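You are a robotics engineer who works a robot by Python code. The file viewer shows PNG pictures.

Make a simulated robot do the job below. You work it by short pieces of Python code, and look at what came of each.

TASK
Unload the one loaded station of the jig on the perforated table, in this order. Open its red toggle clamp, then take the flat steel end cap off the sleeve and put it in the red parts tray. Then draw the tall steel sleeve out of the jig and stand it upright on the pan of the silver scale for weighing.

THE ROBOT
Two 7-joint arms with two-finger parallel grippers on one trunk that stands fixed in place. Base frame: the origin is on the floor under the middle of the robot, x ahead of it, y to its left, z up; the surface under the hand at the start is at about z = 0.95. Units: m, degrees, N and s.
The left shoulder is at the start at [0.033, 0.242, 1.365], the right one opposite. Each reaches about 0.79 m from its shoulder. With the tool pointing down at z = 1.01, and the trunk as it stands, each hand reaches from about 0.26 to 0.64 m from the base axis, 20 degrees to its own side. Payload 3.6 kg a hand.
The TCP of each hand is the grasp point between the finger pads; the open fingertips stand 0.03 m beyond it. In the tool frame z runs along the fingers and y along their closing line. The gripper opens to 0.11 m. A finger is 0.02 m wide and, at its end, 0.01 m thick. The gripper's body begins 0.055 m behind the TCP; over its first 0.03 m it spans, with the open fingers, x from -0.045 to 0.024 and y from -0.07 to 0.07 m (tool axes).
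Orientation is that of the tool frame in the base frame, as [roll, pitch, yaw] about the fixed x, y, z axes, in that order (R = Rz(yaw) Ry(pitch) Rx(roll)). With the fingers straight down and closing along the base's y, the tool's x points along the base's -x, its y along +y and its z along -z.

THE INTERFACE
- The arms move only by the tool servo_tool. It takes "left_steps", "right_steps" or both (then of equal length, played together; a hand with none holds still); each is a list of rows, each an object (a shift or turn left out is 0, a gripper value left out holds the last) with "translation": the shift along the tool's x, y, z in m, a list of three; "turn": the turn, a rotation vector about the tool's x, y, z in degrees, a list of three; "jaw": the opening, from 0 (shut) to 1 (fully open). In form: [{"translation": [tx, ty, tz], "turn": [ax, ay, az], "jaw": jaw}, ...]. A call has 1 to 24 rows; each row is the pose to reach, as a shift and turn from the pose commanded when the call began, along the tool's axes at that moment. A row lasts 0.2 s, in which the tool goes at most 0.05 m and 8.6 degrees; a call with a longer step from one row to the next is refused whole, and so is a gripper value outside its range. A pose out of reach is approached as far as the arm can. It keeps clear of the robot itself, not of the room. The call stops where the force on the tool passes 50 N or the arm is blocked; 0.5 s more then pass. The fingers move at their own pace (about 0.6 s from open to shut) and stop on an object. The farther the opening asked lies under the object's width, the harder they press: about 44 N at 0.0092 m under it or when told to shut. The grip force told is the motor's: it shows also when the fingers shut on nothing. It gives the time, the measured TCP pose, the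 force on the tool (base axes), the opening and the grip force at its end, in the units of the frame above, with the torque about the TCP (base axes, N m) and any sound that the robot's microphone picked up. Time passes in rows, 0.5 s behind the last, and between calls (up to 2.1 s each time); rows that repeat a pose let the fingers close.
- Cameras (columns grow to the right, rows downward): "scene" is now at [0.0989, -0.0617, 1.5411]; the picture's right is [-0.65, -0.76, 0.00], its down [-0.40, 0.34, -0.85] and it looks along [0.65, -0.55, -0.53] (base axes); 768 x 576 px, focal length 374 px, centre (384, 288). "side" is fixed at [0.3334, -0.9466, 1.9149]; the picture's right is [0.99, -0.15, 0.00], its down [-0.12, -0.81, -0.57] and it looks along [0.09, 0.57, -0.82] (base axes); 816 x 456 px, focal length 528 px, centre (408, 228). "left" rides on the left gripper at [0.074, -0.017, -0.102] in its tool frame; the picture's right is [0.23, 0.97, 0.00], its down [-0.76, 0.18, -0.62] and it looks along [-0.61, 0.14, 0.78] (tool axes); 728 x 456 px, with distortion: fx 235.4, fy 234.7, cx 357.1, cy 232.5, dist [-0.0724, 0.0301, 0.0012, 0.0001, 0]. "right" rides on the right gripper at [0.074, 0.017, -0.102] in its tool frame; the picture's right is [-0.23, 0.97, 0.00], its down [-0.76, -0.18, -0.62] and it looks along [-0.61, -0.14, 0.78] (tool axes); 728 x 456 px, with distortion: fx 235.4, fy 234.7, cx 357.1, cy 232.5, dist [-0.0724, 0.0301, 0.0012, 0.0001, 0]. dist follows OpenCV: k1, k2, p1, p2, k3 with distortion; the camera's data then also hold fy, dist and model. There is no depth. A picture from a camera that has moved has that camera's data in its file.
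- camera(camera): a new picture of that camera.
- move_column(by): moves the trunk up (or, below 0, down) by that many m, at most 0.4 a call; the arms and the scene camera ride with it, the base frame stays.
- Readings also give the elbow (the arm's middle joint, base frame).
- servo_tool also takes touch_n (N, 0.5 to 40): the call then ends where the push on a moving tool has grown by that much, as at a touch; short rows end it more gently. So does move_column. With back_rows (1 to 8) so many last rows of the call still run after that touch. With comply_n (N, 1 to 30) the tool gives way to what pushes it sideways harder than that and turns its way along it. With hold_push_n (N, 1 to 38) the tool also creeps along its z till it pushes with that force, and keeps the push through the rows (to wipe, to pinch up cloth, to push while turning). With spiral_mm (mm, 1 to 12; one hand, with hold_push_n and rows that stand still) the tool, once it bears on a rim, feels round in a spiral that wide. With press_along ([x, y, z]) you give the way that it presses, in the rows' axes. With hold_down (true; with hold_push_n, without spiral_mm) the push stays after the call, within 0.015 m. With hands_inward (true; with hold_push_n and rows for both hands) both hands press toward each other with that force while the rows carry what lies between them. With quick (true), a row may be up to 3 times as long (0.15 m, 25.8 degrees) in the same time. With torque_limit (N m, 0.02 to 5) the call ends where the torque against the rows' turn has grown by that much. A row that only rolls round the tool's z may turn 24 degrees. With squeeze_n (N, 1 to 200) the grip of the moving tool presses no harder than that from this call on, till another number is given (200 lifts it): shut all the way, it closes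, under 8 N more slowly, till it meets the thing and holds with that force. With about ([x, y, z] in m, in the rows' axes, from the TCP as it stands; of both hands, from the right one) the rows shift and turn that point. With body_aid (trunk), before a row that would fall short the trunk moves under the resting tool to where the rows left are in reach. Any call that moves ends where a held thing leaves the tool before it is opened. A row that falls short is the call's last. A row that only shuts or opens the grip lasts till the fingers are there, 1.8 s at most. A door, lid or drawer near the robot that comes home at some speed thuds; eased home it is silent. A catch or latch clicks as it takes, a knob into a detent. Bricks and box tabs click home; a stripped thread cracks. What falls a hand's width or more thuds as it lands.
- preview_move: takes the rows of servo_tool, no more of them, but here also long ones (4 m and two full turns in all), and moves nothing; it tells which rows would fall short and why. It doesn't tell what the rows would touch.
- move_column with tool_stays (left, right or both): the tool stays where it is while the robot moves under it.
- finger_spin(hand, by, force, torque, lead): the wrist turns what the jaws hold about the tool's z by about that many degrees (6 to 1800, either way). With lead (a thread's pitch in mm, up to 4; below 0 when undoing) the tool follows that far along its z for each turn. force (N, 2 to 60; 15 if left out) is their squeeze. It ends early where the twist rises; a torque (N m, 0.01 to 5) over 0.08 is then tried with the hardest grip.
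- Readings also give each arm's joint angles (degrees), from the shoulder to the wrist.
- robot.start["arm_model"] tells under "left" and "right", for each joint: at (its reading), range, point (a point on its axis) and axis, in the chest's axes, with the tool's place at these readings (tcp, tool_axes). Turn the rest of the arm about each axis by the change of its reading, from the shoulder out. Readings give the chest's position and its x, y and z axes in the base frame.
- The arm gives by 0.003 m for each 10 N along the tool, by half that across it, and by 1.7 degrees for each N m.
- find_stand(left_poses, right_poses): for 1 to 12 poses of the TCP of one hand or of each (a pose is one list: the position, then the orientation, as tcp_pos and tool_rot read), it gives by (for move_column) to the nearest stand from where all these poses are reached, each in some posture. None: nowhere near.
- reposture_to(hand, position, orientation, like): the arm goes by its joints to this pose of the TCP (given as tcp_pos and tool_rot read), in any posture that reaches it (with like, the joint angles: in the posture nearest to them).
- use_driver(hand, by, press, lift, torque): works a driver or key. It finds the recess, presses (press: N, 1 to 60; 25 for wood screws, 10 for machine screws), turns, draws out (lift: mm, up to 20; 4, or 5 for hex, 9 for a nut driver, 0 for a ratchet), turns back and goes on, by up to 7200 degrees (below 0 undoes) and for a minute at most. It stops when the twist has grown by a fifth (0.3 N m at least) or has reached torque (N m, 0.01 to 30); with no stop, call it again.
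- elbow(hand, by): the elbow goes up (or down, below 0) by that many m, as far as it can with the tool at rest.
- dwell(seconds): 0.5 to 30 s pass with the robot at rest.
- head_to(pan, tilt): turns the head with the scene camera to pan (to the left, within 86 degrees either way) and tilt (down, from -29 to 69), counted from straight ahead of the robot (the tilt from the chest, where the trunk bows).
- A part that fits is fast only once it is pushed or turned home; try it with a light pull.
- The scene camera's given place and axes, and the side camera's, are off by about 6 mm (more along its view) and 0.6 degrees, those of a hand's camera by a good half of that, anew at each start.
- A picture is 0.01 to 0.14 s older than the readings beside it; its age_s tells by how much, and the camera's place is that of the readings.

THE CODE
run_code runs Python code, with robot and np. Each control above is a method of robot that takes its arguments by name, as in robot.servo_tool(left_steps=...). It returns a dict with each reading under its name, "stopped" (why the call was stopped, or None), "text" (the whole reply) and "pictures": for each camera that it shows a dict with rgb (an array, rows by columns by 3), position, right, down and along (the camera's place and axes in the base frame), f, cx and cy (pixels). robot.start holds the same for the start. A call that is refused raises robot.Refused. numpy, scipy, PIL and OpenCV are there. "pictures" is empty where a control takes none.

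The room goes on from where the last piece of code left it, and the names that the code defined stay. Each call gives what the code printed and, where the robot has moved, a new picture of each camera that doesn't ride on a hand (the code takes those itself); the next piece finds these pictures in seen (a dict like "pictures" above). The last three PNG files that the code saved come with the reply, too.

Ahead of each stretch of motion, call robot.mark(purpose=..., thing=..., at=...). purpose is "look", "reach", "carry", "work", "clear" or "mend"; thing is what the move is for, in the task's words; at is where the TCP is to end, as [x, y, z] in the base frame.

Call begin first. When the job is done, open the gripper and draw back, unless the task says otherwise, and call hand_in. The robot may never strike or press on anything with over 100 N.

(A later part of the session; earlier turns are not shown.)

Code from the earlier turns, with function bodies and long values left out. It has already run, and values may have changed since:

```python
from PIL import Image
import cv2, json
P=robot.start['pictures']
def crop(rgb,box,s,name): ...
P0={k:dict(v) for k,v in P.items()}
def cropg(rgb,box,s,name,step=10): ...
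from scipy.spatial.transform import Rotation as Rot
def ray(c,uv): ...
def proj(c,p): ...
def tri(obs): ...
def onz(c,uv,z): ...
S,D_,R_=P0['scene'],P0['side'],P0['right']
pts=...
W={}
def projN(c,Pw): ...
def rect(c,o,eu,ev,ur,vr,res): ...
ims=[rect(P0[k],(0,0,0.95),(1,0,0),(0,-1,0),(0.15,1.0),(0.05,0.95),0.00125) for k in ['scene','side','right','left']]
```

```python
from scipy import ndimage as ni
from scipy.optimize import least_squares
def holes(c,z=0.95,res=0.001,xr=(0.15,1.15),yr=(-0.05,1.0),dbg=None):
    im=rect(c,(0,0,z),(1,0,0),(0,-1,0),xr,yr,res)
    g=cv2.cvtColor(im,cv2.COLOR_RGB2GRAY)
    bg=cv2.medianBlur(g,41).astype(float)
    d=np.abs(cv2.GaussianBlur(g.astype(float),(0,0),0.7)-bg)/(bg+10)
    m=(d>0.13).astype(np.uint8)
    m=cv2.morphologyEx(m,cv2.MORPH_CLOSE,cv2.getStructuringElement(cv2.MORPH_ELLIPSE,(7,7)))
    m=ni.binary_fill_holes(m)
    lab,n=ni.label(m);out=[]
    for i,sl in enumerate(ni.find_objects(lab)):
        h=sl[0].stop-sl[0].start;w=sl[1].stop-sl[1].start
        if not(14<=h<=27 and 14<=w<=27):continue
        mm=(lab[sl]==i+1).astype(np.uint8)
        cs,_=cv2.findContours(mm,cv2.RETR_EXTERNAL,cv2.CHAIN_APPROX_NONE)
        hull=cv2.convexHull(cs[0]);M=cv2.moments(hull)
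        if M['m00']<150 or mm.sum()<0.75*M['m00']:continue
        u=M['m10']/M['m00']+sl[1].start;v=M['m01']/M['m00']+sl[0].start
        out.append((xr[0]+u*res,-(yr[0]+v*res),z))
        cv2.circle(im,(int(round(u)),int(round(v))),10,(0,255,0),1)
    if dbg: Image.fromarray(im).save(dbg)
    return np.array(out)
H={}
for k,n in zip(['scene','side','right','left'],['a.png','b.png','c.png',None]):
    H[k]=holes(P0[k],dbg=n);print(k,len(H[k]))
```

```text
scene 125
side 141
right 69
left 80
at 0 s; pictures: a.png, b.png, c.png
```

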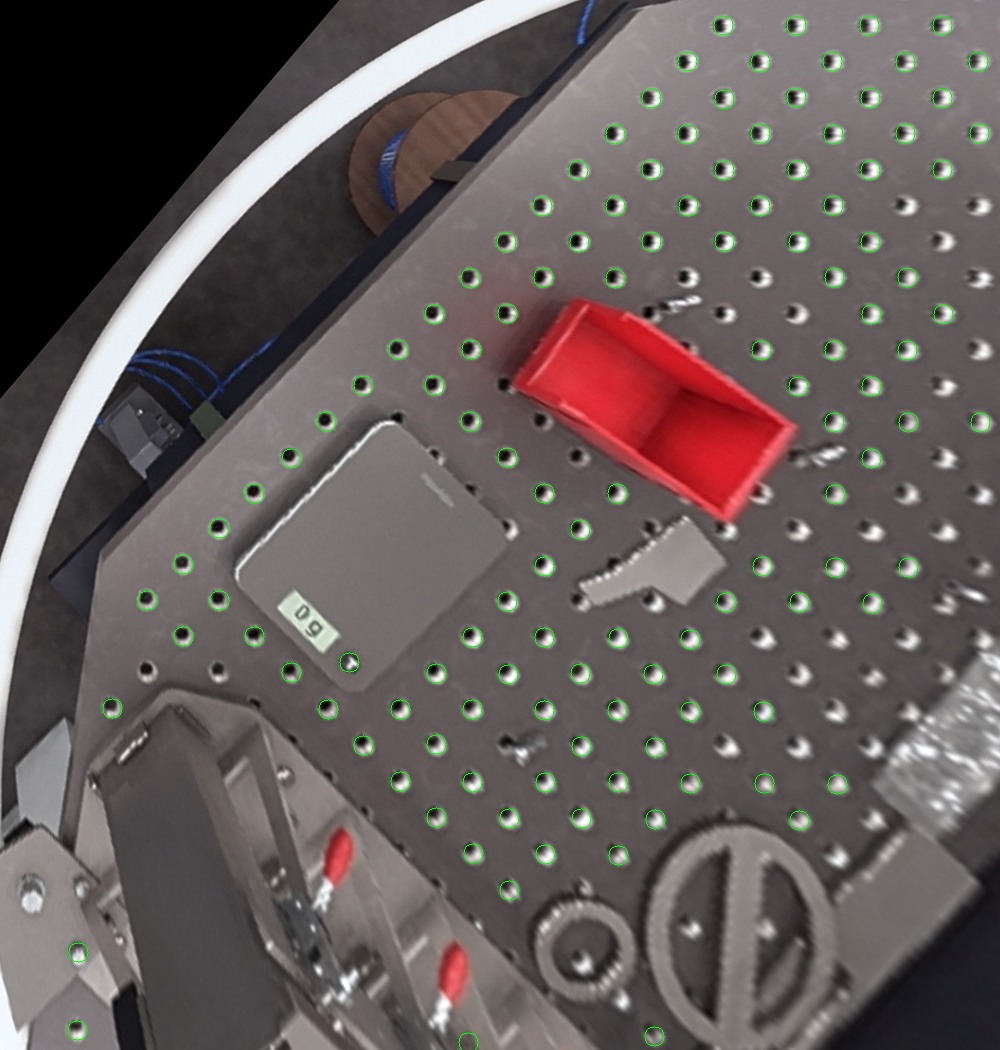

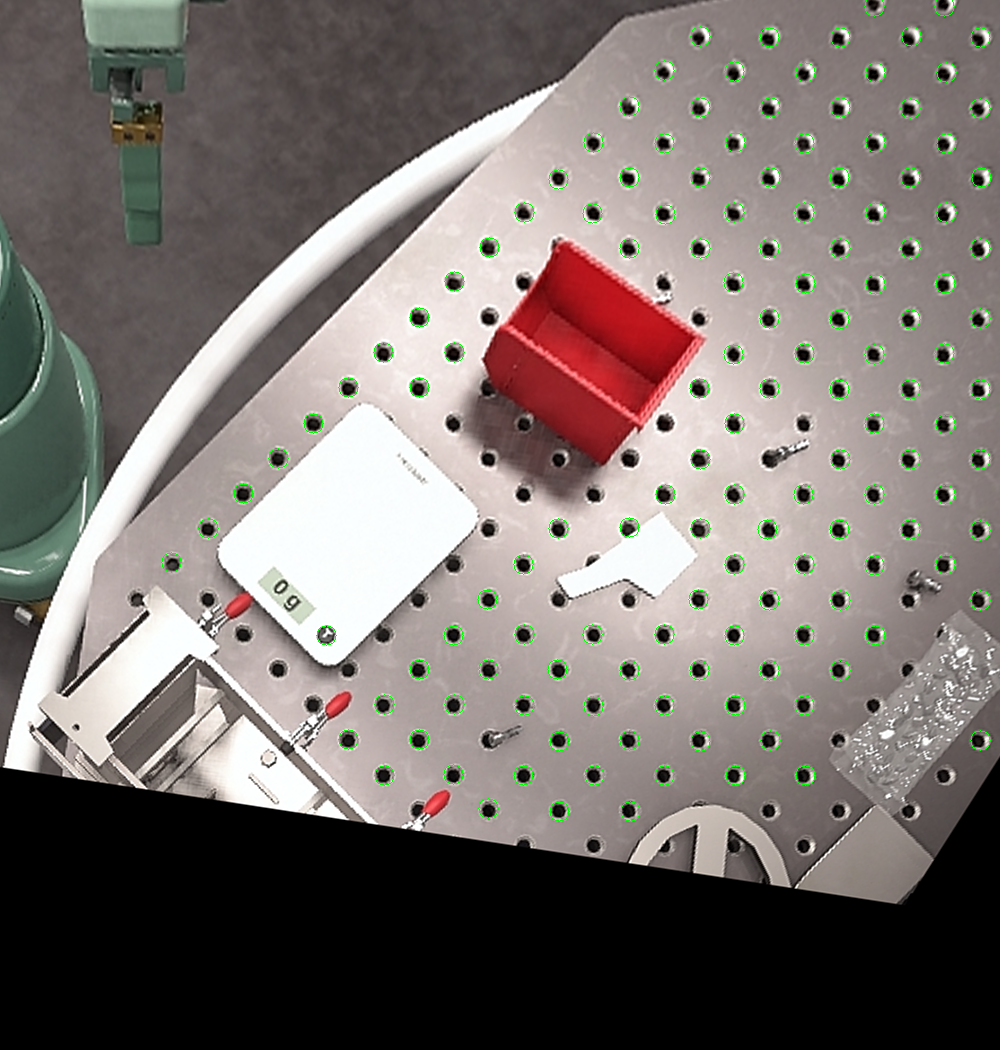

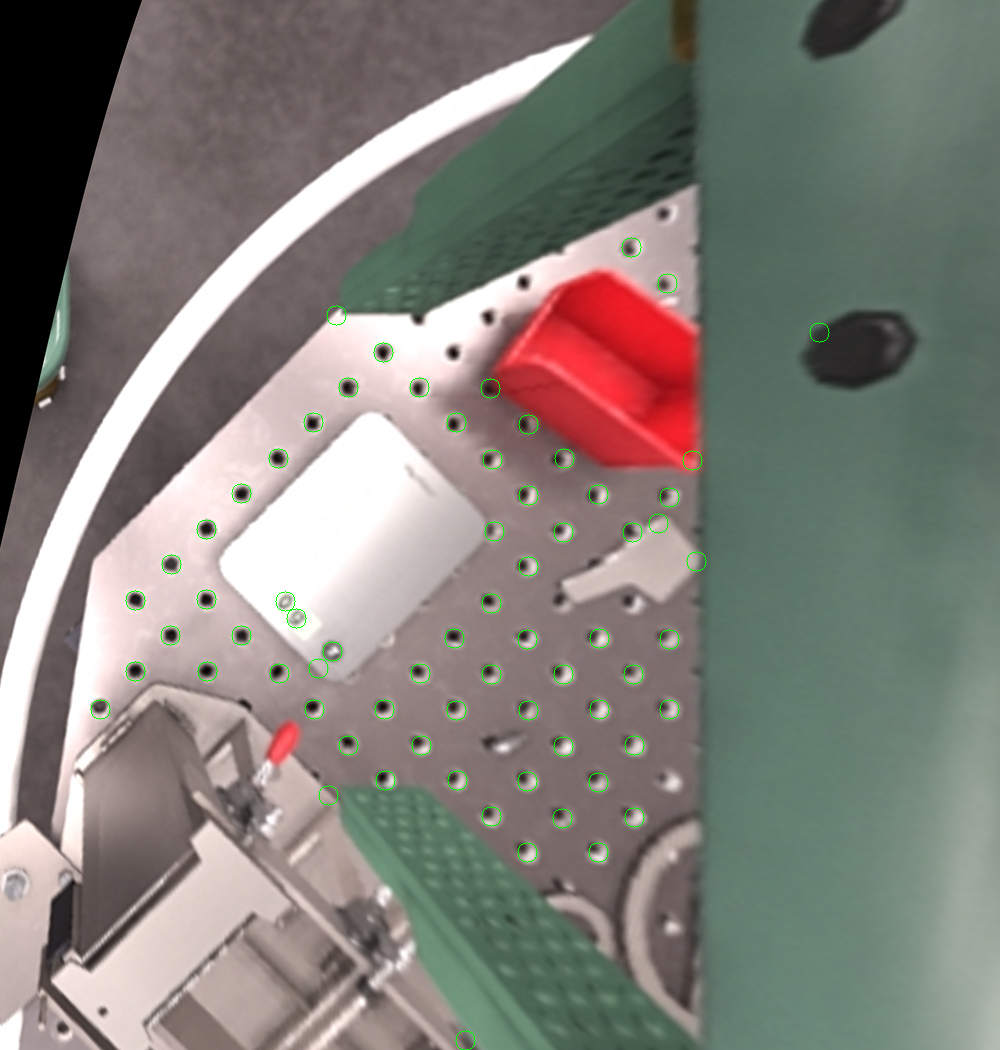

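```python
def assign(Hk,ref,tol=0.004):
    xy=Hk[:,:2]
    i0=np.argmin(np.linalg.norm(xy-ref,axis=1))
    A=np.array([[0.03536,0.03536],[0.03536,-0.03536]]);o=xy[i0]
    for rad in (0.12,0.2,0.3,0.5,0.9):
        ij=np.round((xy-o)@np.linalg.inv(A))
        e=np.linalg.norm(ij@A+o-xy,axis=1)
        ok=(e<(0.006 if rad<0.15 else tol))&(np.linalg.norm(xy-xy[i0],axis=1)<rad)
        X=np.c_[ij[ok],np.ones(ok.sum())];s=np.linalg.lstsq(X,xy[ok],rcond=None)[0];A=s[:2];o=s[2]
    return ij[ok],Hk[ok],o,A
OB={}
for k,ref in [('scene',(0.657,-0.551)),('side',(0.638,-0.55)),('right',(0.641,-0.552)),('left',(0.645,-0.553))]:
    ij,h,o,A=assign(H[k],np.array(ref));OB[k]=(ij,projN(P0[k],h));print(k,len(ij),o,A.ravel())
def corr(c,d):
    # d: shift (3) and rotvec (3), in camera axes
    Rm=np.array([c['right'],c['down'],c['along']]).T
    u,_,vt=np.linalg.svd(Rm);Rm=u@vt
    R2=Rm@Rot.from_rotvec(d[3:]).as_matrix()
    c2=dict(c);c2['position']=np.array(c['position'])+Rm@d[:3];c2['right'],c2['down'],c2['along']=R2.T
    return c2
def grid(g,ij):
    th=g[3];e1=np.array([np.cos(th),np.sin(th),0]);e2=np.array([np.sin(th),-np.cos(th),0])
    return g[:3]+0.05*(ij[:,:1]*e1+ij[:,1:]*e2)
names=['scene','side','right','left']
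sig={'scene':[.004,.004,.006]+[np.radians(.4)]*3,'side':[.004,.004,.006]+[np.radians(.4)]*3,'right':[.002,.002,.003]+[np.radians(.22)]*3,'left':[.002,.002,.003]+[np.radians(.22)]*3}
def res(x):
    g=x[:4];r=[]
    cs={k:corr(P0[k],x[4+6*i:10+6*i]) for i,k in enumerate(names)}
    for i,k in enumerate(names):
        r.append((projN(cs[k],grid(g,OB[k][0]))-OB[k][1]).ravel()/0.8)
        r.append(x[4+6*i:10+6*i]/sig[k])
    for k,(a,b,c) in pts.items():
        p,e=tri([(cs['scene'],a),(cs['side'],b),(cs['right'],c)])
        r.append(np.concatenate([proj(cs['scene'],p)-a,proj(cs['side'],p)-b,proj(cs['right'],p)-c])/0.8)
    return np.concatenate(r)
x0=np.r_[0.64,-0.55,0.95,np.pi/4,np.zeros(24)]
sol=least_squares(res,x0,x_scale=0.003)
G=sol.x[:4];print(G,np.degrees(G[3]))
cov=np.linalg.inv(sol.jac.T@sol.jac);print('sd',np.sqrt(np.diag(cov))[:4])
DC={k:sol.x[4+6*i:10+6*i] for i,k in enumerate(names)}
C0={k:corr(P0[k],DC[k]) for k in names}
for k in names: print(k,DC[k][:3],np.degrees(DC[k][3:]),np.std(projN(C0[k],grid(G,OB[k][0]))-OB[k][1]))
for k,(a,b,c) in pts.items():
    p,e=tri([(C0['scene'],a),(C0['side'],b),(C0['right'],c)]);W[k]=p;print(k,p,e)
```

```text
scene 122 [ 0.6583 -0.5515] [ 0.0361  0.0359  0.0365 -0.0362]
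side 139 [ 0.6385 -0.5488] [ 0.0351  0.0351  0.0351 -0.0353]
right 58 [ 0.6412 -0.5521] [ 0.0355  0.0355  0.0357 -0.0359]
left 73 [ 0.6519 -0.5494] [ 0.0358  0.0353  0.0357 -0.0357]
[ 0.6435 -0.5482  0.952   0.783 ] 44.8603707389151
sd [0.0017 0.0017 0.0018 0.0022]
scene [0.0011 0.0002 0.005 ] [-0.4228  0.3433 -0.0508] 0.15490331495177379
side [-0.0014 -0.0028 -0.0046] [ 0.0143  0.2723 -0.0351] 0.25321241378039294
right [-0.0005  0.0014  0.0036] [-0.0846  0.3393  0.1181] 0.3035449455402301
left [ 0.0015 -0.0012 -0.0019] [ 0.3633 -0.1008  0.0946] 0.2577599318745041
A [ 0.3142 -0.6257  1.1673] [array([-0.3,  0.1]), array([-0.3,  0. ]), array([-0.2,  0.1])]
B [ 0.3629 -0.6739  1.1677] [array([-0.9, -0.6]), array([-0.3,  0.4]), array([-0.2, -0.9])]
C [ 0.2218 -0.7191  1.168 ] [array([-0.1,  0.1]), array([-0. , -0.1]), array([-0.4, -0. ])]
D [ 0.2693 -0.7669  1.1684] [array([-0.3, -0.3]), array([-0.2,  0.2]), array([-0. , -0.4])]
hole [ 0.2515 -0.7363  1.1682] [array([-0.2,  0.1]), array([-0. , -0.1]), array([-0.4, -0. ])]
tip [ 0.3931 -0.6031  1.0936] [array([-0.3,  0.2]), array([-0.4,  0. ]), array([-0.2,  0.4])]
hb [ 0.372  -0.6243  1.1052] [array([-0.4, -0.4]), array([-0.2,  0.3]), array([ 0.1, -0.3])]
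at 0 s; pictures: none, as the robot has not moved
```

```python
from PIL import ImageDraw
th=G[3];eu=np.array([np.cos(th),np.sin(th),0]);ev=np.array([np.sin(th),-np.cos(th),0]);ez=np.array([0,0,1.])
O=(W['A']+W['B']+W['C']+W['D'])/4;O[2]=0
def J(p):q=np.array(p)-O;return np.array([q@eu,q@ev,q[2]])
def Jw(u,v,z):return O+u*eu+v*ev+z*ez
print(O)
for k in W:print(k,J(W[k]))
def rectg(c,o,a,b,ur,vr,res,flipa=1,flipb=1,step=0.01,lines=False):
    im=Image.fromarray(rect(c,o,np.array(a)*flipa,np.array(b)*flipb,sorted([ur[0]*flipa,ur[1]*flipa]),sorted([vr[0]*flipb,vr[1]*flipb]),res))
    d=ImageDraw.Draw(im);u0=min(ur[0]*flipa,ur[1]*flipa);v0=min(vr[0]*flipb,vr[1]*flipb)
    for u in np.arange(np.ceil(ur[0]/step),ur[1]/step)*step:
        X=(u*flipa-u0)/res;d.line([(X,0),(X,8)],fill=(255,255,0));d.text((X+2,8),'%d'%round(u*1000),fill=(0,255,255))
        for v in np.arange(np.ceil(vr[0]/step),vr[1]/step)*step:
            Y=(v*flipb-v0)/res;d.rectangle([X-.5,Y-.5,X+.5,Y+.5],fill=(0,255,0))
    for v in np.arange(np.ceil(vr[0]/step),vr[1]/step)*step:
        Y=(v*flipb-v0)/res;d.line([(0,Y),(8,Y)],fill=(255,255,0));d.text((10,Y-5),'%d'%round(v*1000),fill=(0,255,255))
    return np.array(im)
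ims=[rectg(C0[k],Jw(0,0,1.168),eu,ev,(-0.1,0.1),(-0.05,0.05),0.0002,flipa=-1,flipb=-1) for k in ['scene','side','right']]
Image.fromarray(np.vstack(ims)).save('a.png')
ims=[rectg(C0[k],Jw(0,0.005,0),eu,ez,(0.03,0.18),(1.06,1.18),0.0002,flipa=-1,flipb=-1) for k in ['scene','side','right']]
Image.fromarray(np.vstack([np.hstack(ims[:2]),np.hstack([ims[2],ims[2]*0])])).save('b.png')
Image.fromarray(rectg(C0['scene'],Jw(0,-0.028,0),eu,ez,(-0.12,0.12),(0.93,1.19),0.00025,flipa=-1,flipb=-1)).save('c.png')
```

```text
[ 0.292  -0.6964  0.    ]
A [ 0.0656 -0.0345  1.1673]
B [0.0661 0.034  1.1677]
C [-0.0658 -0.0335  1.168 ]
D [-0.0658  0.0339  1.1684]
hole [-0.0569 -0.0003  1.1682]
tip [0.1375 0.0052 1.0936]
hb [0.1075 0.0053 1.1052]
at 0 s; pictures: a.png, b.png, c.png
```

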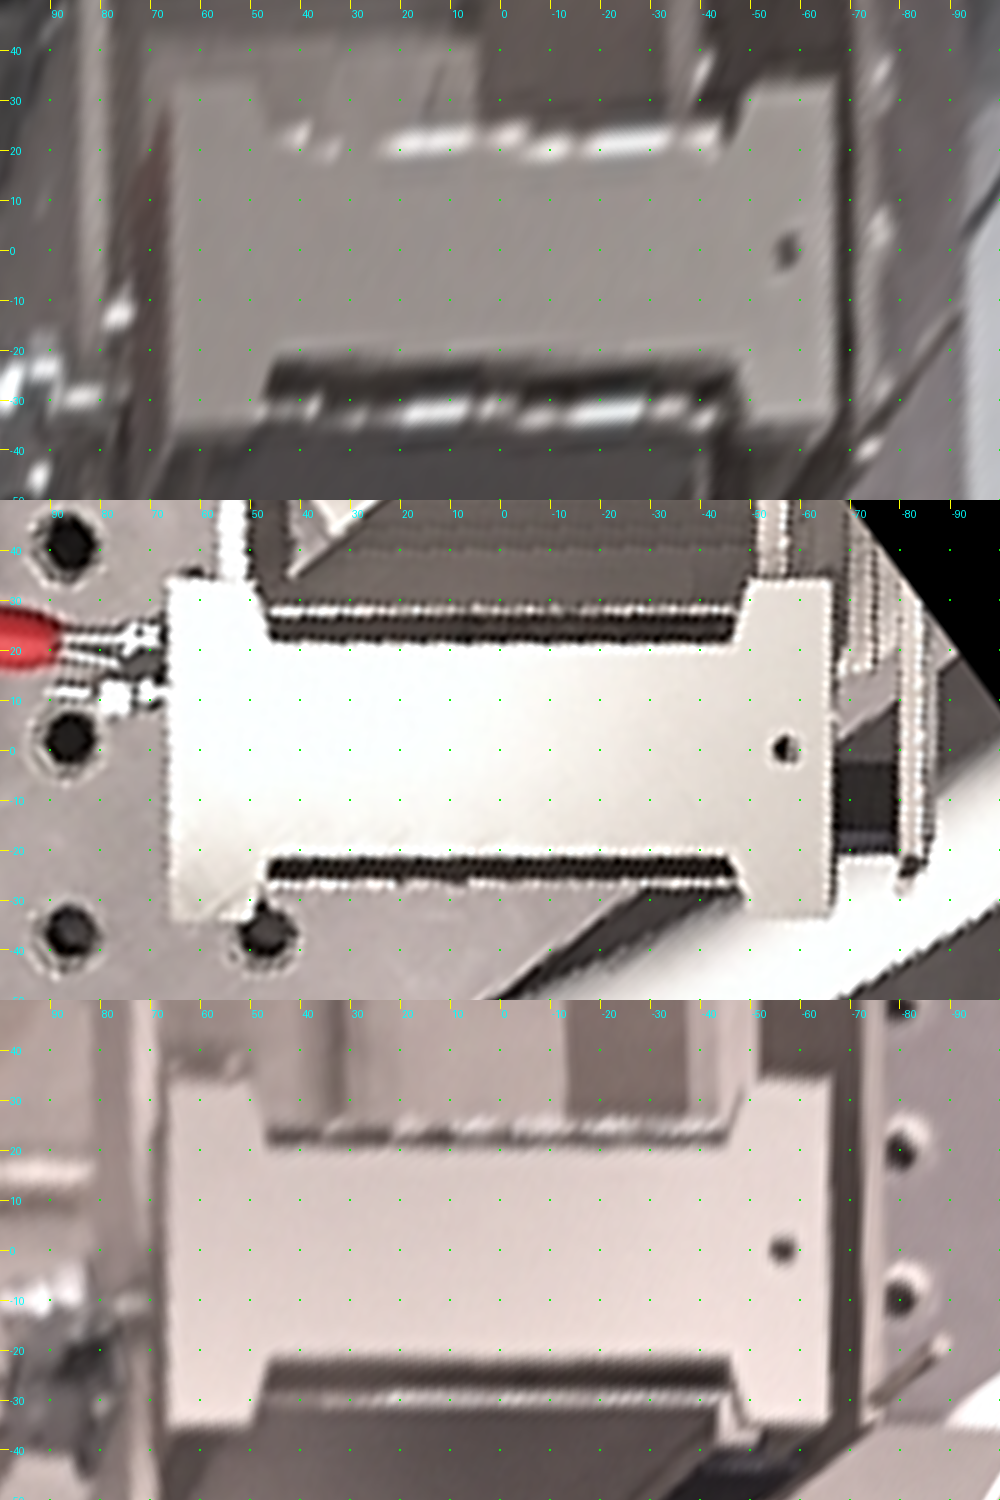

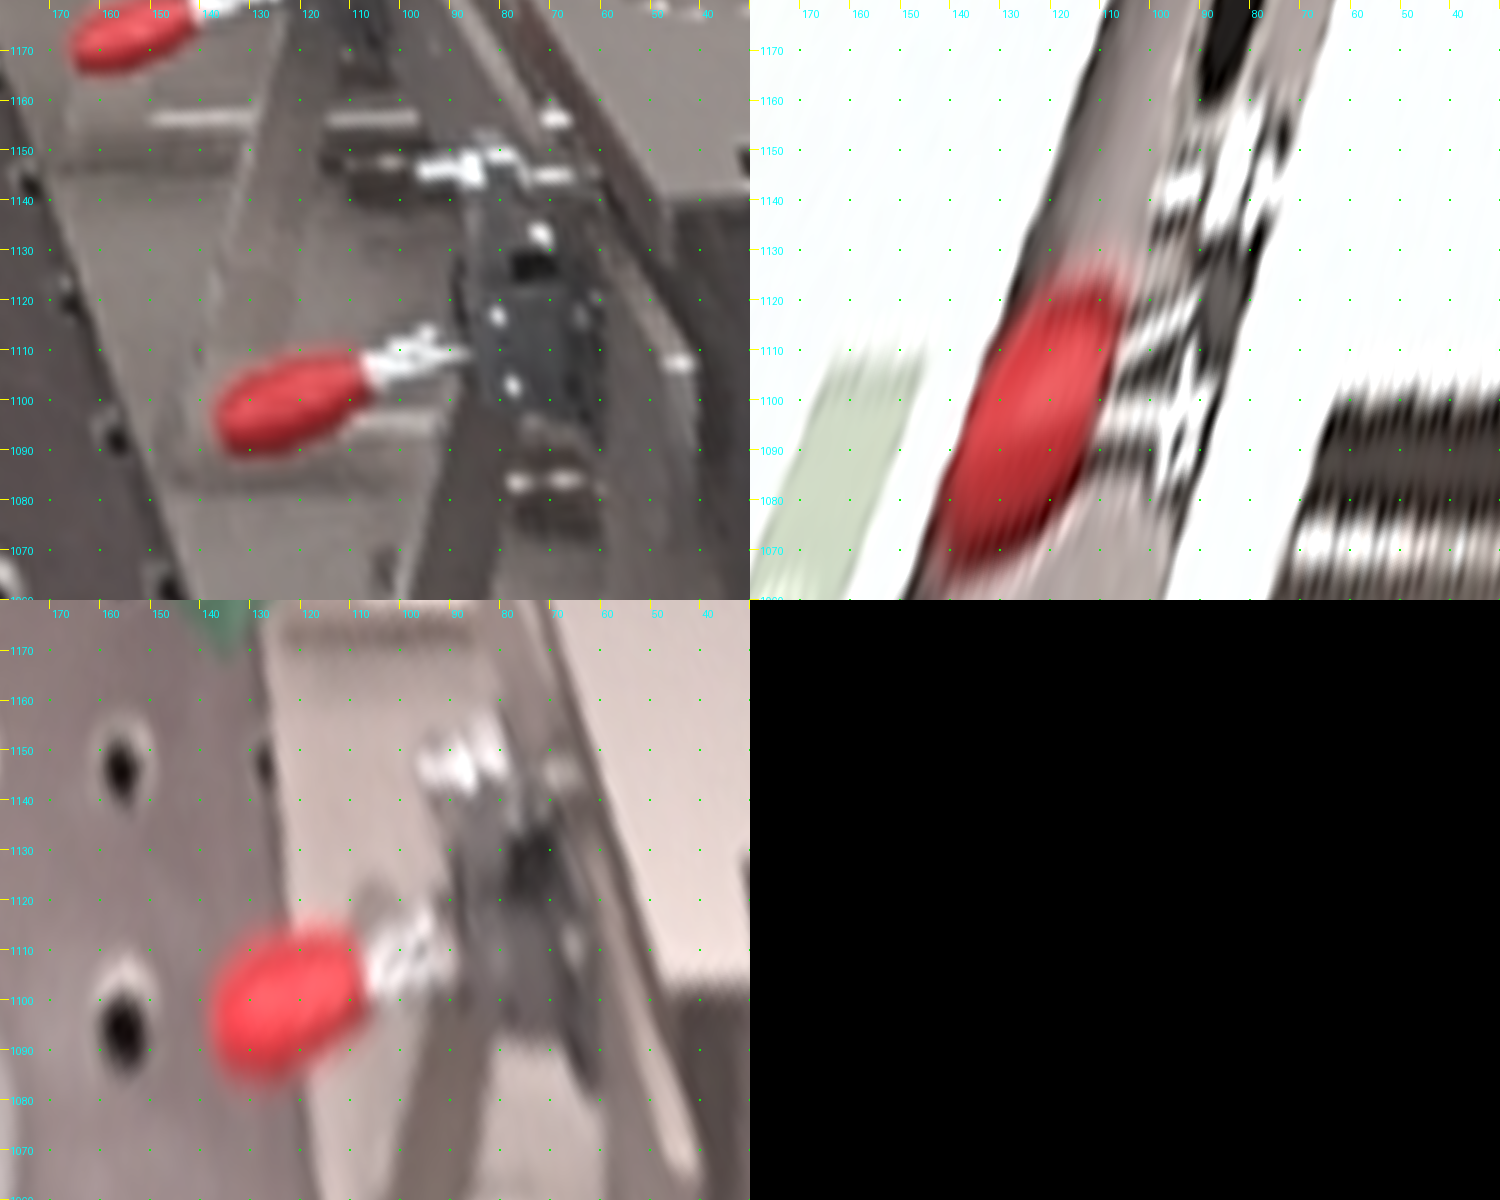

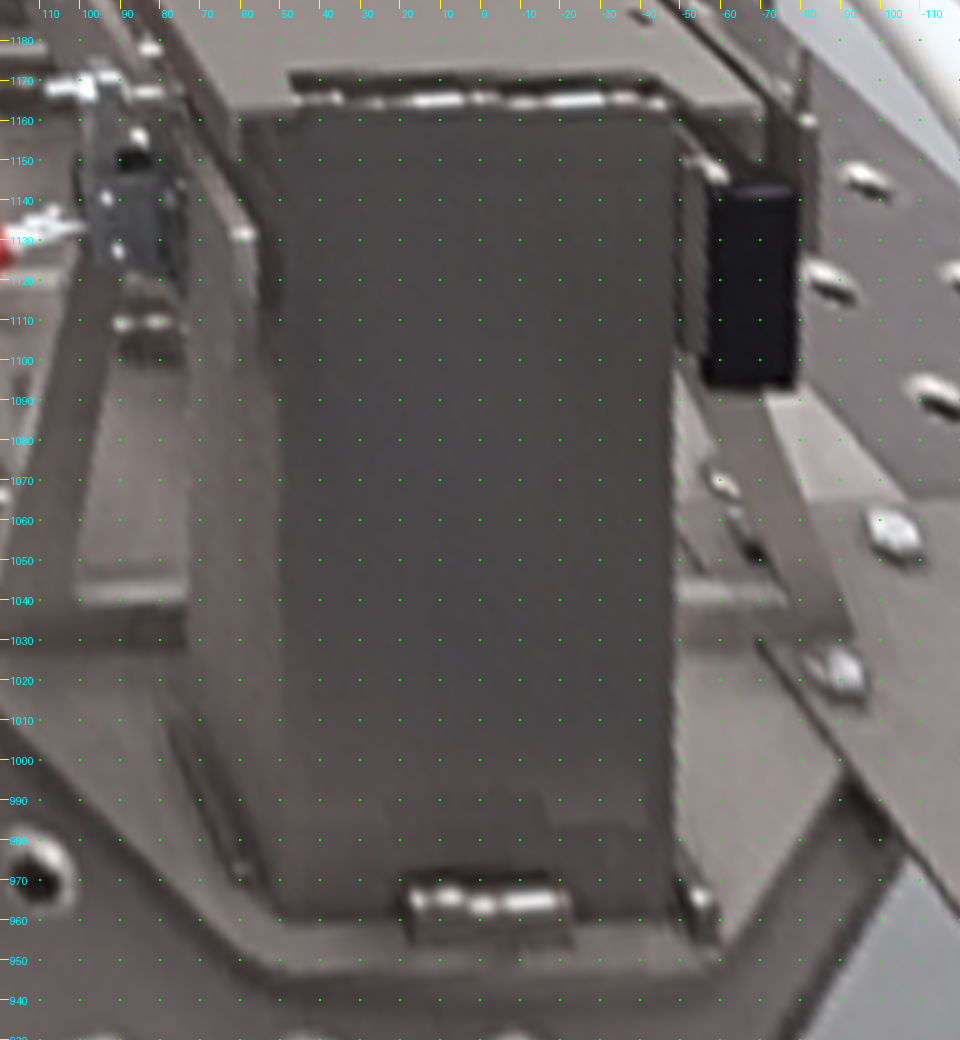

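```python
S,D_,R_,L_=[C0[k] for k in names]
for n,ob in {'tBL':[(S,(269.5,308.5)),(D_,(589.5,209))],'tBR':[(S,(313.5,306.7)),(D_,(575.5,244))],'tFL':[(S,(257.5,358.5)),(D_,(517,183))],'tFR':[(S,(308,357)),(D_,(499.5,215.5))],
 'btn':[(S,(452.5,354.3)),(D_,(453,355)),(R_,(310.5,186.5)),(L_,(53.5,62.5))],'lipR':[(S,(311,370)),(D_,(497.5,228))],'floorBL':[(S,(276,333.5)),(D_,(574,228))]}.items():
    p,e=tri(ob);W[n]=p;print(n,p,J(p),e)
ims=[rectg(C0[k],(0,0,1.027),(1,0,0),(0,1,0),(0.58,0.84),(-0.45,-0.21),0.0004,flipb=-1,step=0.02) for k in ['scene','side']]
ims2=[rectg(C0[k],(0,0,0.955),(1,0,0),(0,1,0),(0.58,0.84),(-0.45,-0.21),0.0004,flipb=-1,step=0.02) for k in ['scene','side']]
Image.fromarray(np.vstack([np.hstack(ims),np.hstack(ims2)])).save('a.png')
ims=[rectg(C0[k],Jw(0,0,W['btn'][2]),eu,ev,(0.14,0.42),(-0.1,0.1),0.0004,flipa=-1,flipb=-1,step=0.02) for k in ['scene','side']]
Image.fromarray(np.hstack(ims)).save('b.png')
cropg(P['scene']['rgb'],(90,150,230,320),6,'c.png')
```

```text
tBL [ 0.8242 -0.3339  1.0244] [0.633  0.1184 1.0244] [array([0.8, 0.6]), array([ 0.7, -0.9])]
tBR [ 0.7636 -0.4166  1.0252] [0.5317 0.1343 1.0252] [array([0.5, 0.4]), array([ 0.5, -0.5])]
tFL [ 0.6903 -0.2392  1.0193] [ 0.6048 -0.0432  1.0193] [array([-0.1, -0.1]), array([-0.1,  0.1])]
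tFR [ 0.63   -0.3193  1.0177] [ 0.5056 -0.0289  1.0177] [array([-0., -0.]), array([-0.,  0.])]
btn [ 0.4765 -0.5901  0.9712] [0.2058 0.0548 0.9712] [array([-0.4,  0.2]), array([-0.2, -0.4]), array([-0.7, -0.2]), array([0.3, 0.5])]
lipR [ 0.6311 -0.3232  0.9777] [ 0.5036 -0.0254  0.9777] [array([0.3, 0.2]), array([ 0.3, -0.3])]
floorBL [ 0.8091 -0.3332  0.9576] [0.6227 0.1073 0.9576] [array([1.2, 0.9]), array([ 1. , -1.3])]
at 0 s; pictures: a.png, b.png, c.png
```

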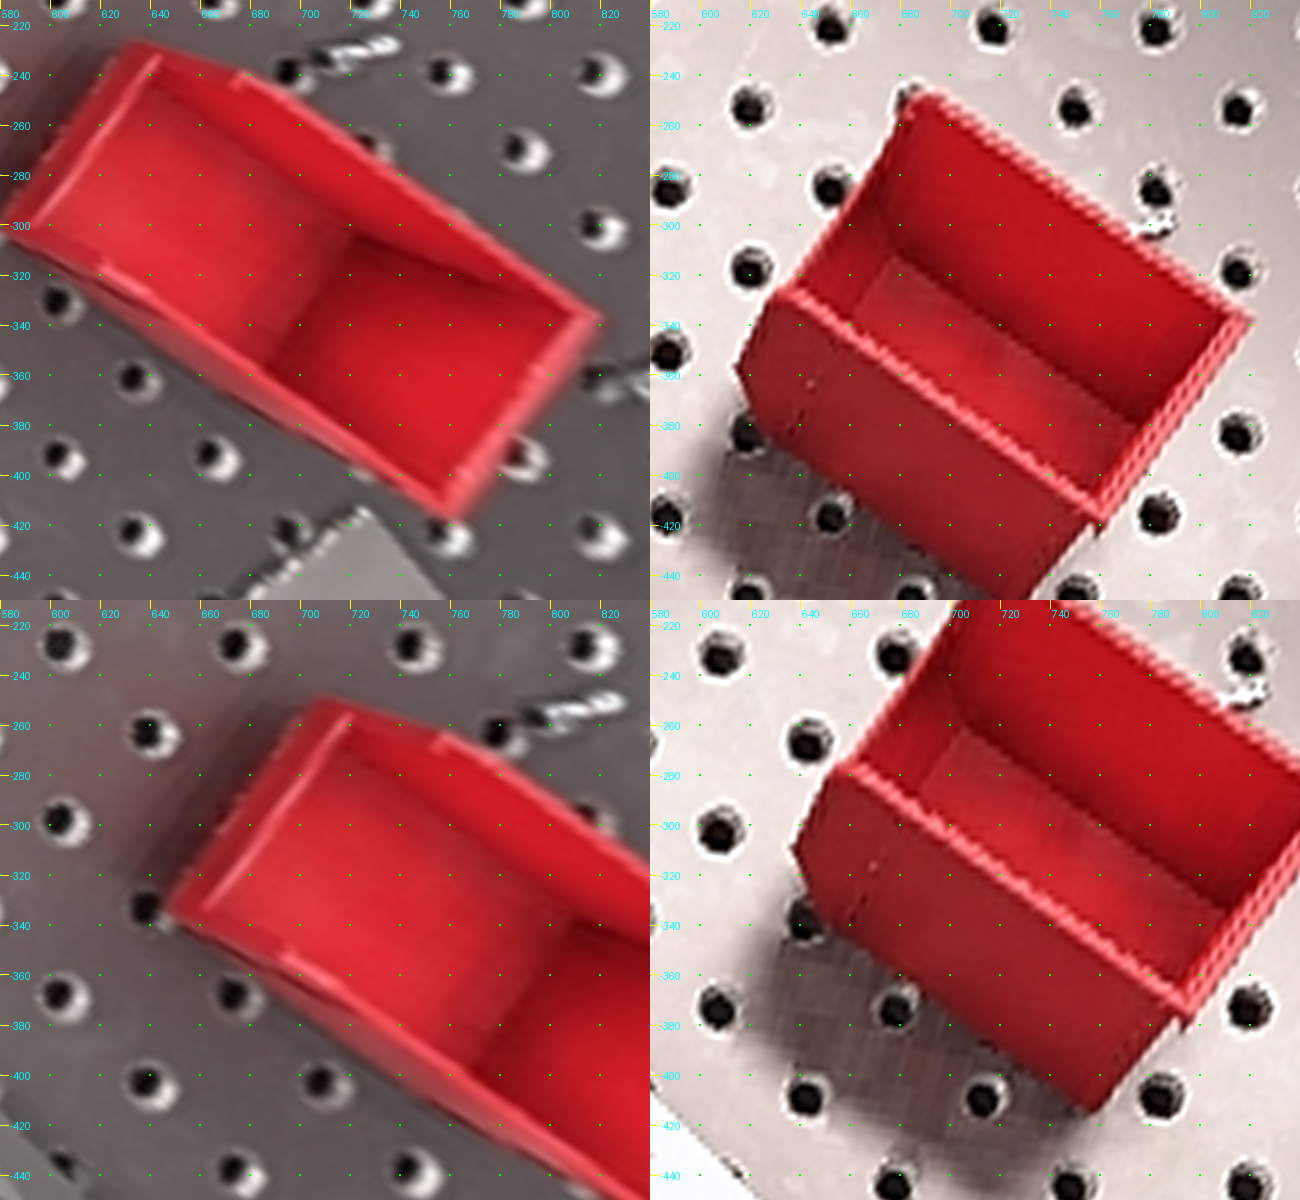

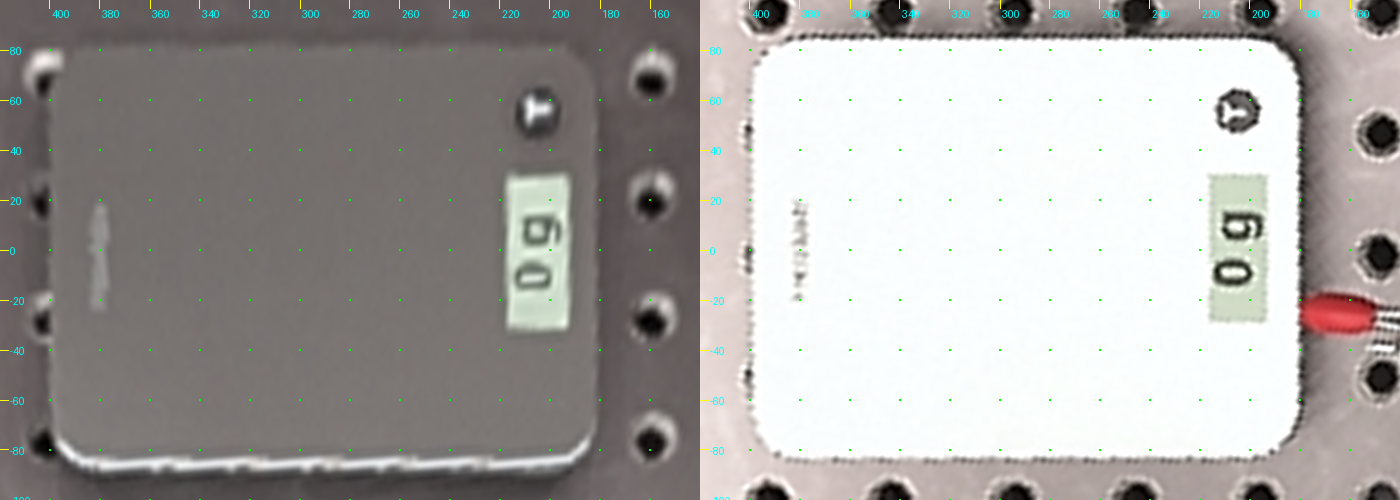

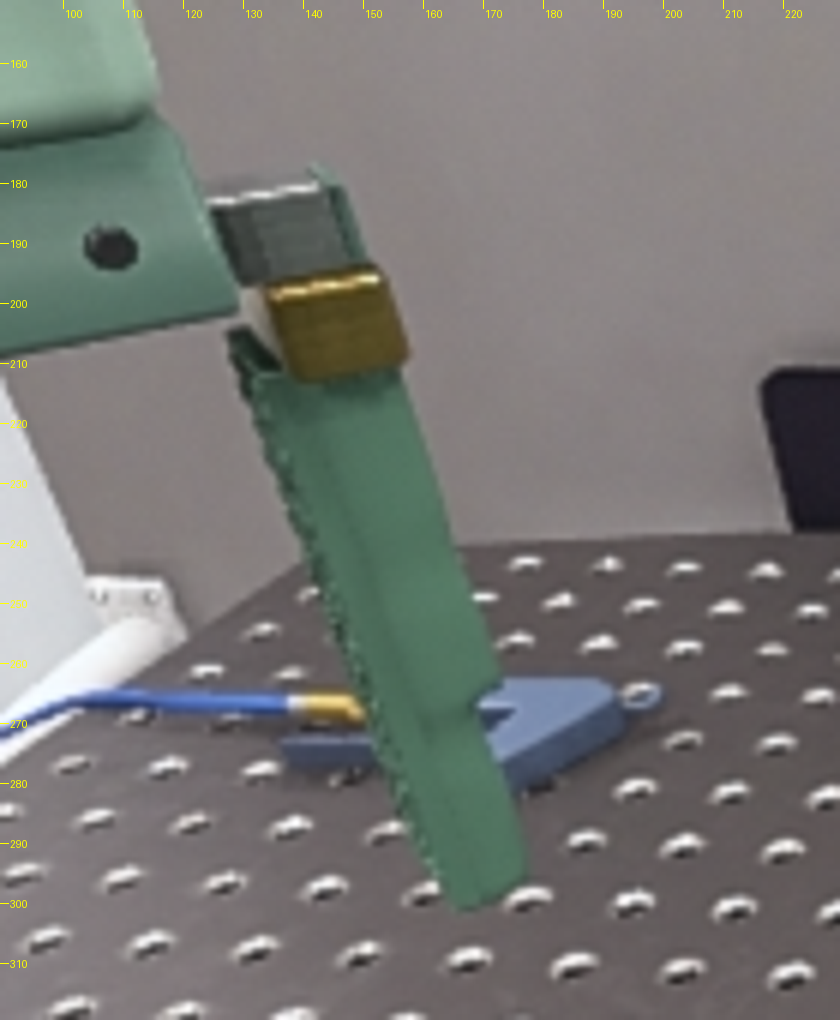

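```python
def Rt(psi,lean=0,roll=0):
    R0=np.array([[-1,0,0],[0,1,0],[0,0,-1.]])
    return Rot.from_euler('z',psi,degrees=True).as_matrix()@Rot.from_euler('y',-lean,degrees=True).as_matrix()@Rot.from_euler('x',roll,degrees=True).as_matrix()@R0
def rpy(R):return list(Rot.from_matrix(R).as_euler('xyz',degrees=True))
def pose(p,R):return [float(x) for x in list(p)+rpy(R)]
print(Rt(45,-45)[:,2])
TC=np.array([0.724,-0.327,0.99])
tests={'tray0':[pose(TC,Rt(-35.5))],'tray0hi':[pose(TC+[0,0,0.1],Rt(-35.5))],'tray15':[pose(TC+[-.006,.004,0.015],Rt(-35.5,15))],'tray30':[pose(TC+[-.012,.009,0.03],Rt(-35.5,30))],
'cap':[pose(Jw(0,0,1.195),Rt(45))],'sleevehi':[pose(Jw(0,0,1.37),Rt(45))],'scale':[pose(Jw(.3,0,1.15),Rt(45))],
'cl45':[pose(Jw(.14,.005,1.12),Rt(45,-45))],'cl90':[pose(Jw(.11,.005,1.05),Rt(45,-90))]}
for k,v in tests.items():
    r=robot.find_stand(right_poses=v);print(k,r['text'])
```

```text
[-0.5    -0.5    -0.7071]
code9:10: UserWarning: Gimbal lock detected. Setting third angle to zero since it is not possible to uniquely determine all angles.
  'cl45':[pose(Jw(.14,.005,1.12),Rt(45,-45))],'cl90':[pose(Jw(.11,.005,1.05),Rt(45,-90))]}
tray0 by: None
tray0hi by: None
tray15 by: -0.4
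tray30 by: -0.4
cap by: 0.0
sleevehi by: 0.2
scale by: -0.1
cl45 by: -0.2
cl90 by: -0.3
at 0 s; pictures: scene, side
```

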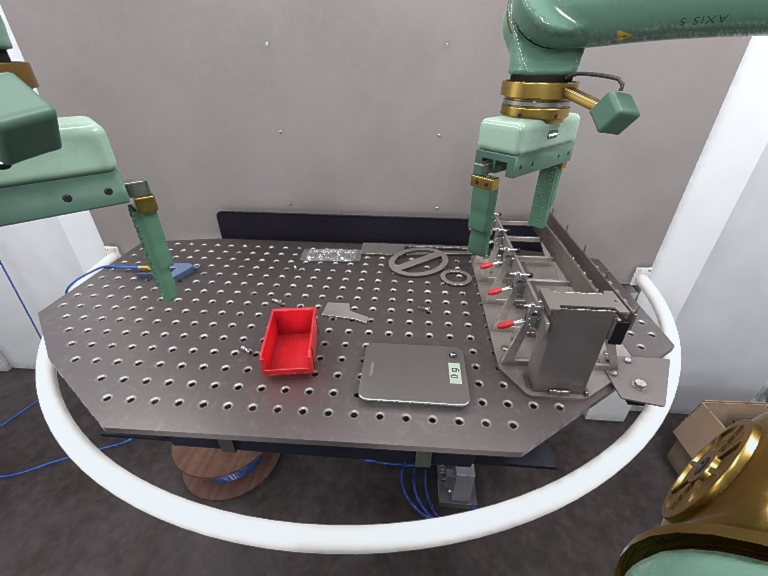

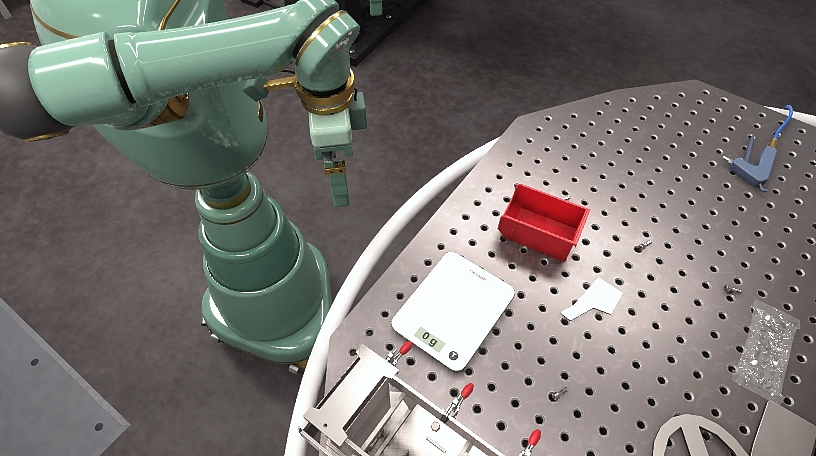

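```python
ta=np.array([np.cos(np.radians(-35.5)),np.sin(np.radians(-35.5)),0])
for lean in (0,4,8,12,15,20,25):
    row=[]
    for back in (0,0.015,0.03,0.045,0.06):
        r=robot.find_stand(right_poses=[pose(TC-back*ta,Rt(-35.5,lean))]);row.append(r.get('by'))
    print(lean,row)
def rows_rel(p0,R0,poses,jaws=None):
    out=[]
    for i,(p,R) in enumerate(poses):
        d={'translation':[float(x) for x in R0.T@(np.array(p)-p0)],'turn':[float(x) for x in Rot.from_matrix(R0.T@R).as_rotvec(degrees=True)]}
        if jaws is not None and jaws[i] is not None:d['jaw']=float(jaws[i])
        out.append(d)
    return out
st=robot.start
p0=np.array(st['right_tcp_pos']);R0=Rot.from_euler('xyz',st['right_tool_rot'],degrees=True).as_matrix()
r=robot.preview_move(right_steps=rows_rel(p0,R0,[(TC+[0,0,.1],Rt(-35.5,12)),(TC,Rt(-35.5,12))]));print(r['text'])
r=robot.preview_move(right_steps=rows_rel(p0,R0,[(Jw(.17,0,1.2),Rt(45,-30)),(Jw(.14,0.005,1.12),Rt(45,-45)),(Jw(.11,.005,1.05),Rt(45,-75))]));print(r['text'])
r=robot.preview_move(right_steps=rows_rel(p0,R0,[(Jw(.125,0,1.25),Rt(45,0)),(Jw(.125,0.005,1.12),Rt(45,0)),(Jw(.11,.005,1.07),Rt(45,-20))]));print(r['text'])
```

```text
0 [None, None, None, -0.4, -0.4]
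4 [None, None, -0.4, -0.4, -0.4]
8 [None, None, -0.4, -0.4, -0.4]
12 [None, -0.4, -0.4, -0.4, -0.4]
15 [-0.4, -0.4, -0.4, -0.4, -0.4]
20 [-0.4, -0.4, -0.4, -0.4, -0.4]
25 [-0.4, -0.4, -0.4, -0.4, -0.4]
right hand would fall short: row 1, 2 (row 1: joint 1, 2 at its end (1 is at the shoulder); short by 0.165 m and 12.0 degrees; the last pose is in reach with the trunk moved by -0.25 m; with body_aid the robot looks for a place from which the rows are in reach)
right hand would fall short: row 3 (row 3: joint 1, 2 at its end (1 is at the shoulder); short by 0.074 m and 30.0 degrees; another posture of the arm reaches the last pose; with body_aid the robot looks for a place from which the rows are in reach)
every row is in reach
at 0 s; pictures: scene, side
```

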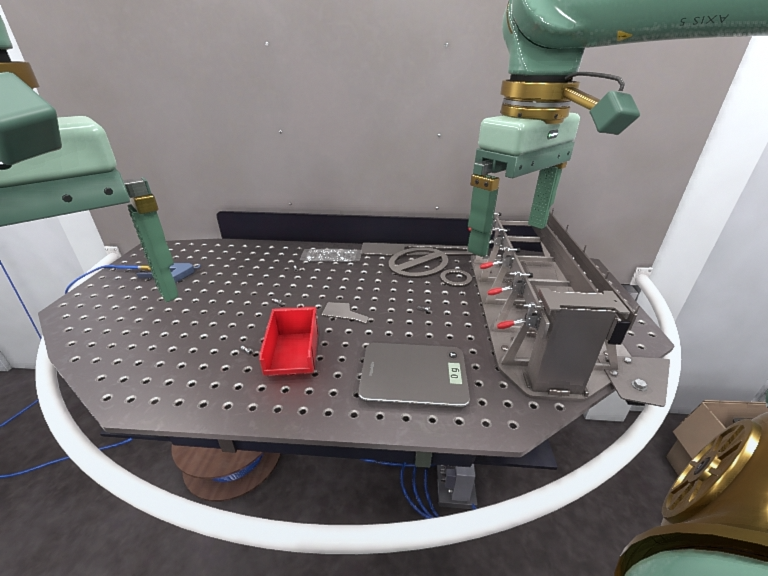

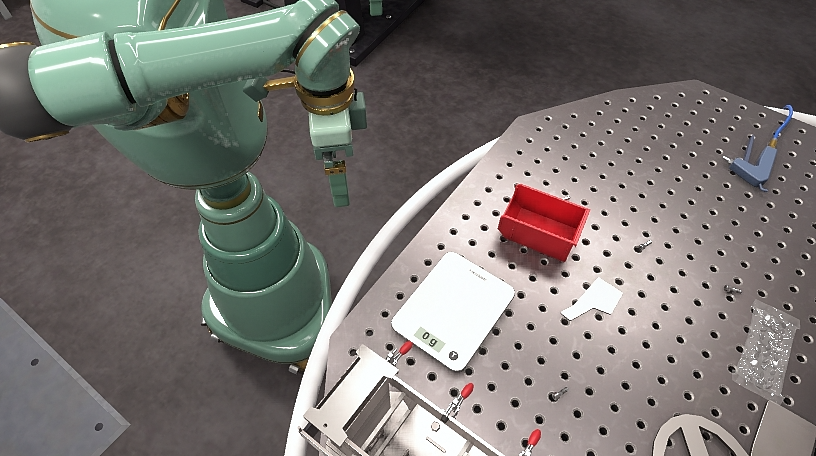

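```python
for back,lean in [(0,0),(0.015,0),(0.025,0),(0.03,0),(0.035,0),(0.045,0),(0,6),(0,9),(0,15),(0,25)]:
    r=robot.preview_move(right_steps=rows_rel(p0,R0,[(TC-back*ta,Rt(-35.5,lean))]));print(back,lean,r['text'].split(';',2)[-1])
AM=robot.start['arm_model']['right']
q0=np.array(AM['at']);AX=np.array(AM['axis']);AX/=np.linalg.norm(AX,axis=1)[:,None];PT=np.array(AM['point']);LIM=np.array(AM['range'])
def fk(q,ch):
    cp,cR=ch
    Rm=np.eye(3);t=np.zeros(3);pts=[]
    for i in range(7):
        pts.append(Rm@PT[i]+t)
        Ri=Rot.from_rotvec(AX[i]*np.radians(q[i]-q0[i])).as_matrix()
        t=Rm@(PT[i]-Ri@PT[i])+t;Rm=Rm@Ri
    p=Rm@np.array(AM['tcp'])+t;R=Rm@np.array(AM['tool_axes']).T
    return cp+cR@p,cR@R,[cp+cR@x for x in pts]
def chest(r):return np.array(r['chest position']),np.array(r['chest axes']).T
ch0=chest(st)
p,R,pp=fk(q0,ch0);print(p,rpy(R),pp[3],pp[5],st['right_tcp_pos'])
ch0b=(ch0[0],ch0[1].T);p,R,pp=fk(q0,ch0b);print(p,rpy(R),pp[3])
```

```text
0 0  no clear posture reaches the last pose from here; with body_aid the robot looks for a place from which the rows are in reach)
0.015 0  the last pose is in reach with the trunk moved by -0.35 m; with body_aid the robot looks for a place from which the rows are in reach)
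0.025 0  the last pose is in reach with the trunk moved by -0.3 m; with body_aid the robot looks for a place from which the rows are in reach)
0.03 0  the last pose is in reach with the trunk moved by -0.3 m; with body_aid the robot looks for a place from which the rows are in reach)
0.035 0  the last pose is in reach with the trunk moved by -0.3 m; with body_aid the robot looks for a place from which the rows are in reach)
0.045 0  the last pose is in reach with the trunk moved by -0.25 m; with body_aid the robot looks for a place from which the rows are in reach)
0 6  the last pose is in reach with the trunk moved by -0.35 m; with body_aid the robot looks for a place from which the rows are in reach)
0 9  the last pose is in reach with the trunk moved by -0.3 m; with body_aid the robot looks for a place from which the rows are in reach)
0 15  the last pose is in reach with the trunk moved by -0.25 m; with body_aid the robot looks for a place from which the rows are in reach)
0 25  the last pose is in reach with the trunk moved by -0.15 m; with body_aid the robot looks for a place from which the rows are in reach)
[ 0.315  -0.4384  1.3824] [np.float64(-179.96305976704656), np.float64(0.08036446356371689), np.float64(-179.98209078282818)] [ 0.0288 -0.483   1.5664] [ 0.3147 -0.4383  1.5724] [0.3147, -0.4371, 1.3822]
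[ 0.3131 -0.4384  1.4038] [np.float64(-179.93884055007135), np.float64(4.114733725855705), np.float64(-179.9812037865392)] [ 0.0146 -0.483   1.5672]
at 0 s; pictures: scene, side
```

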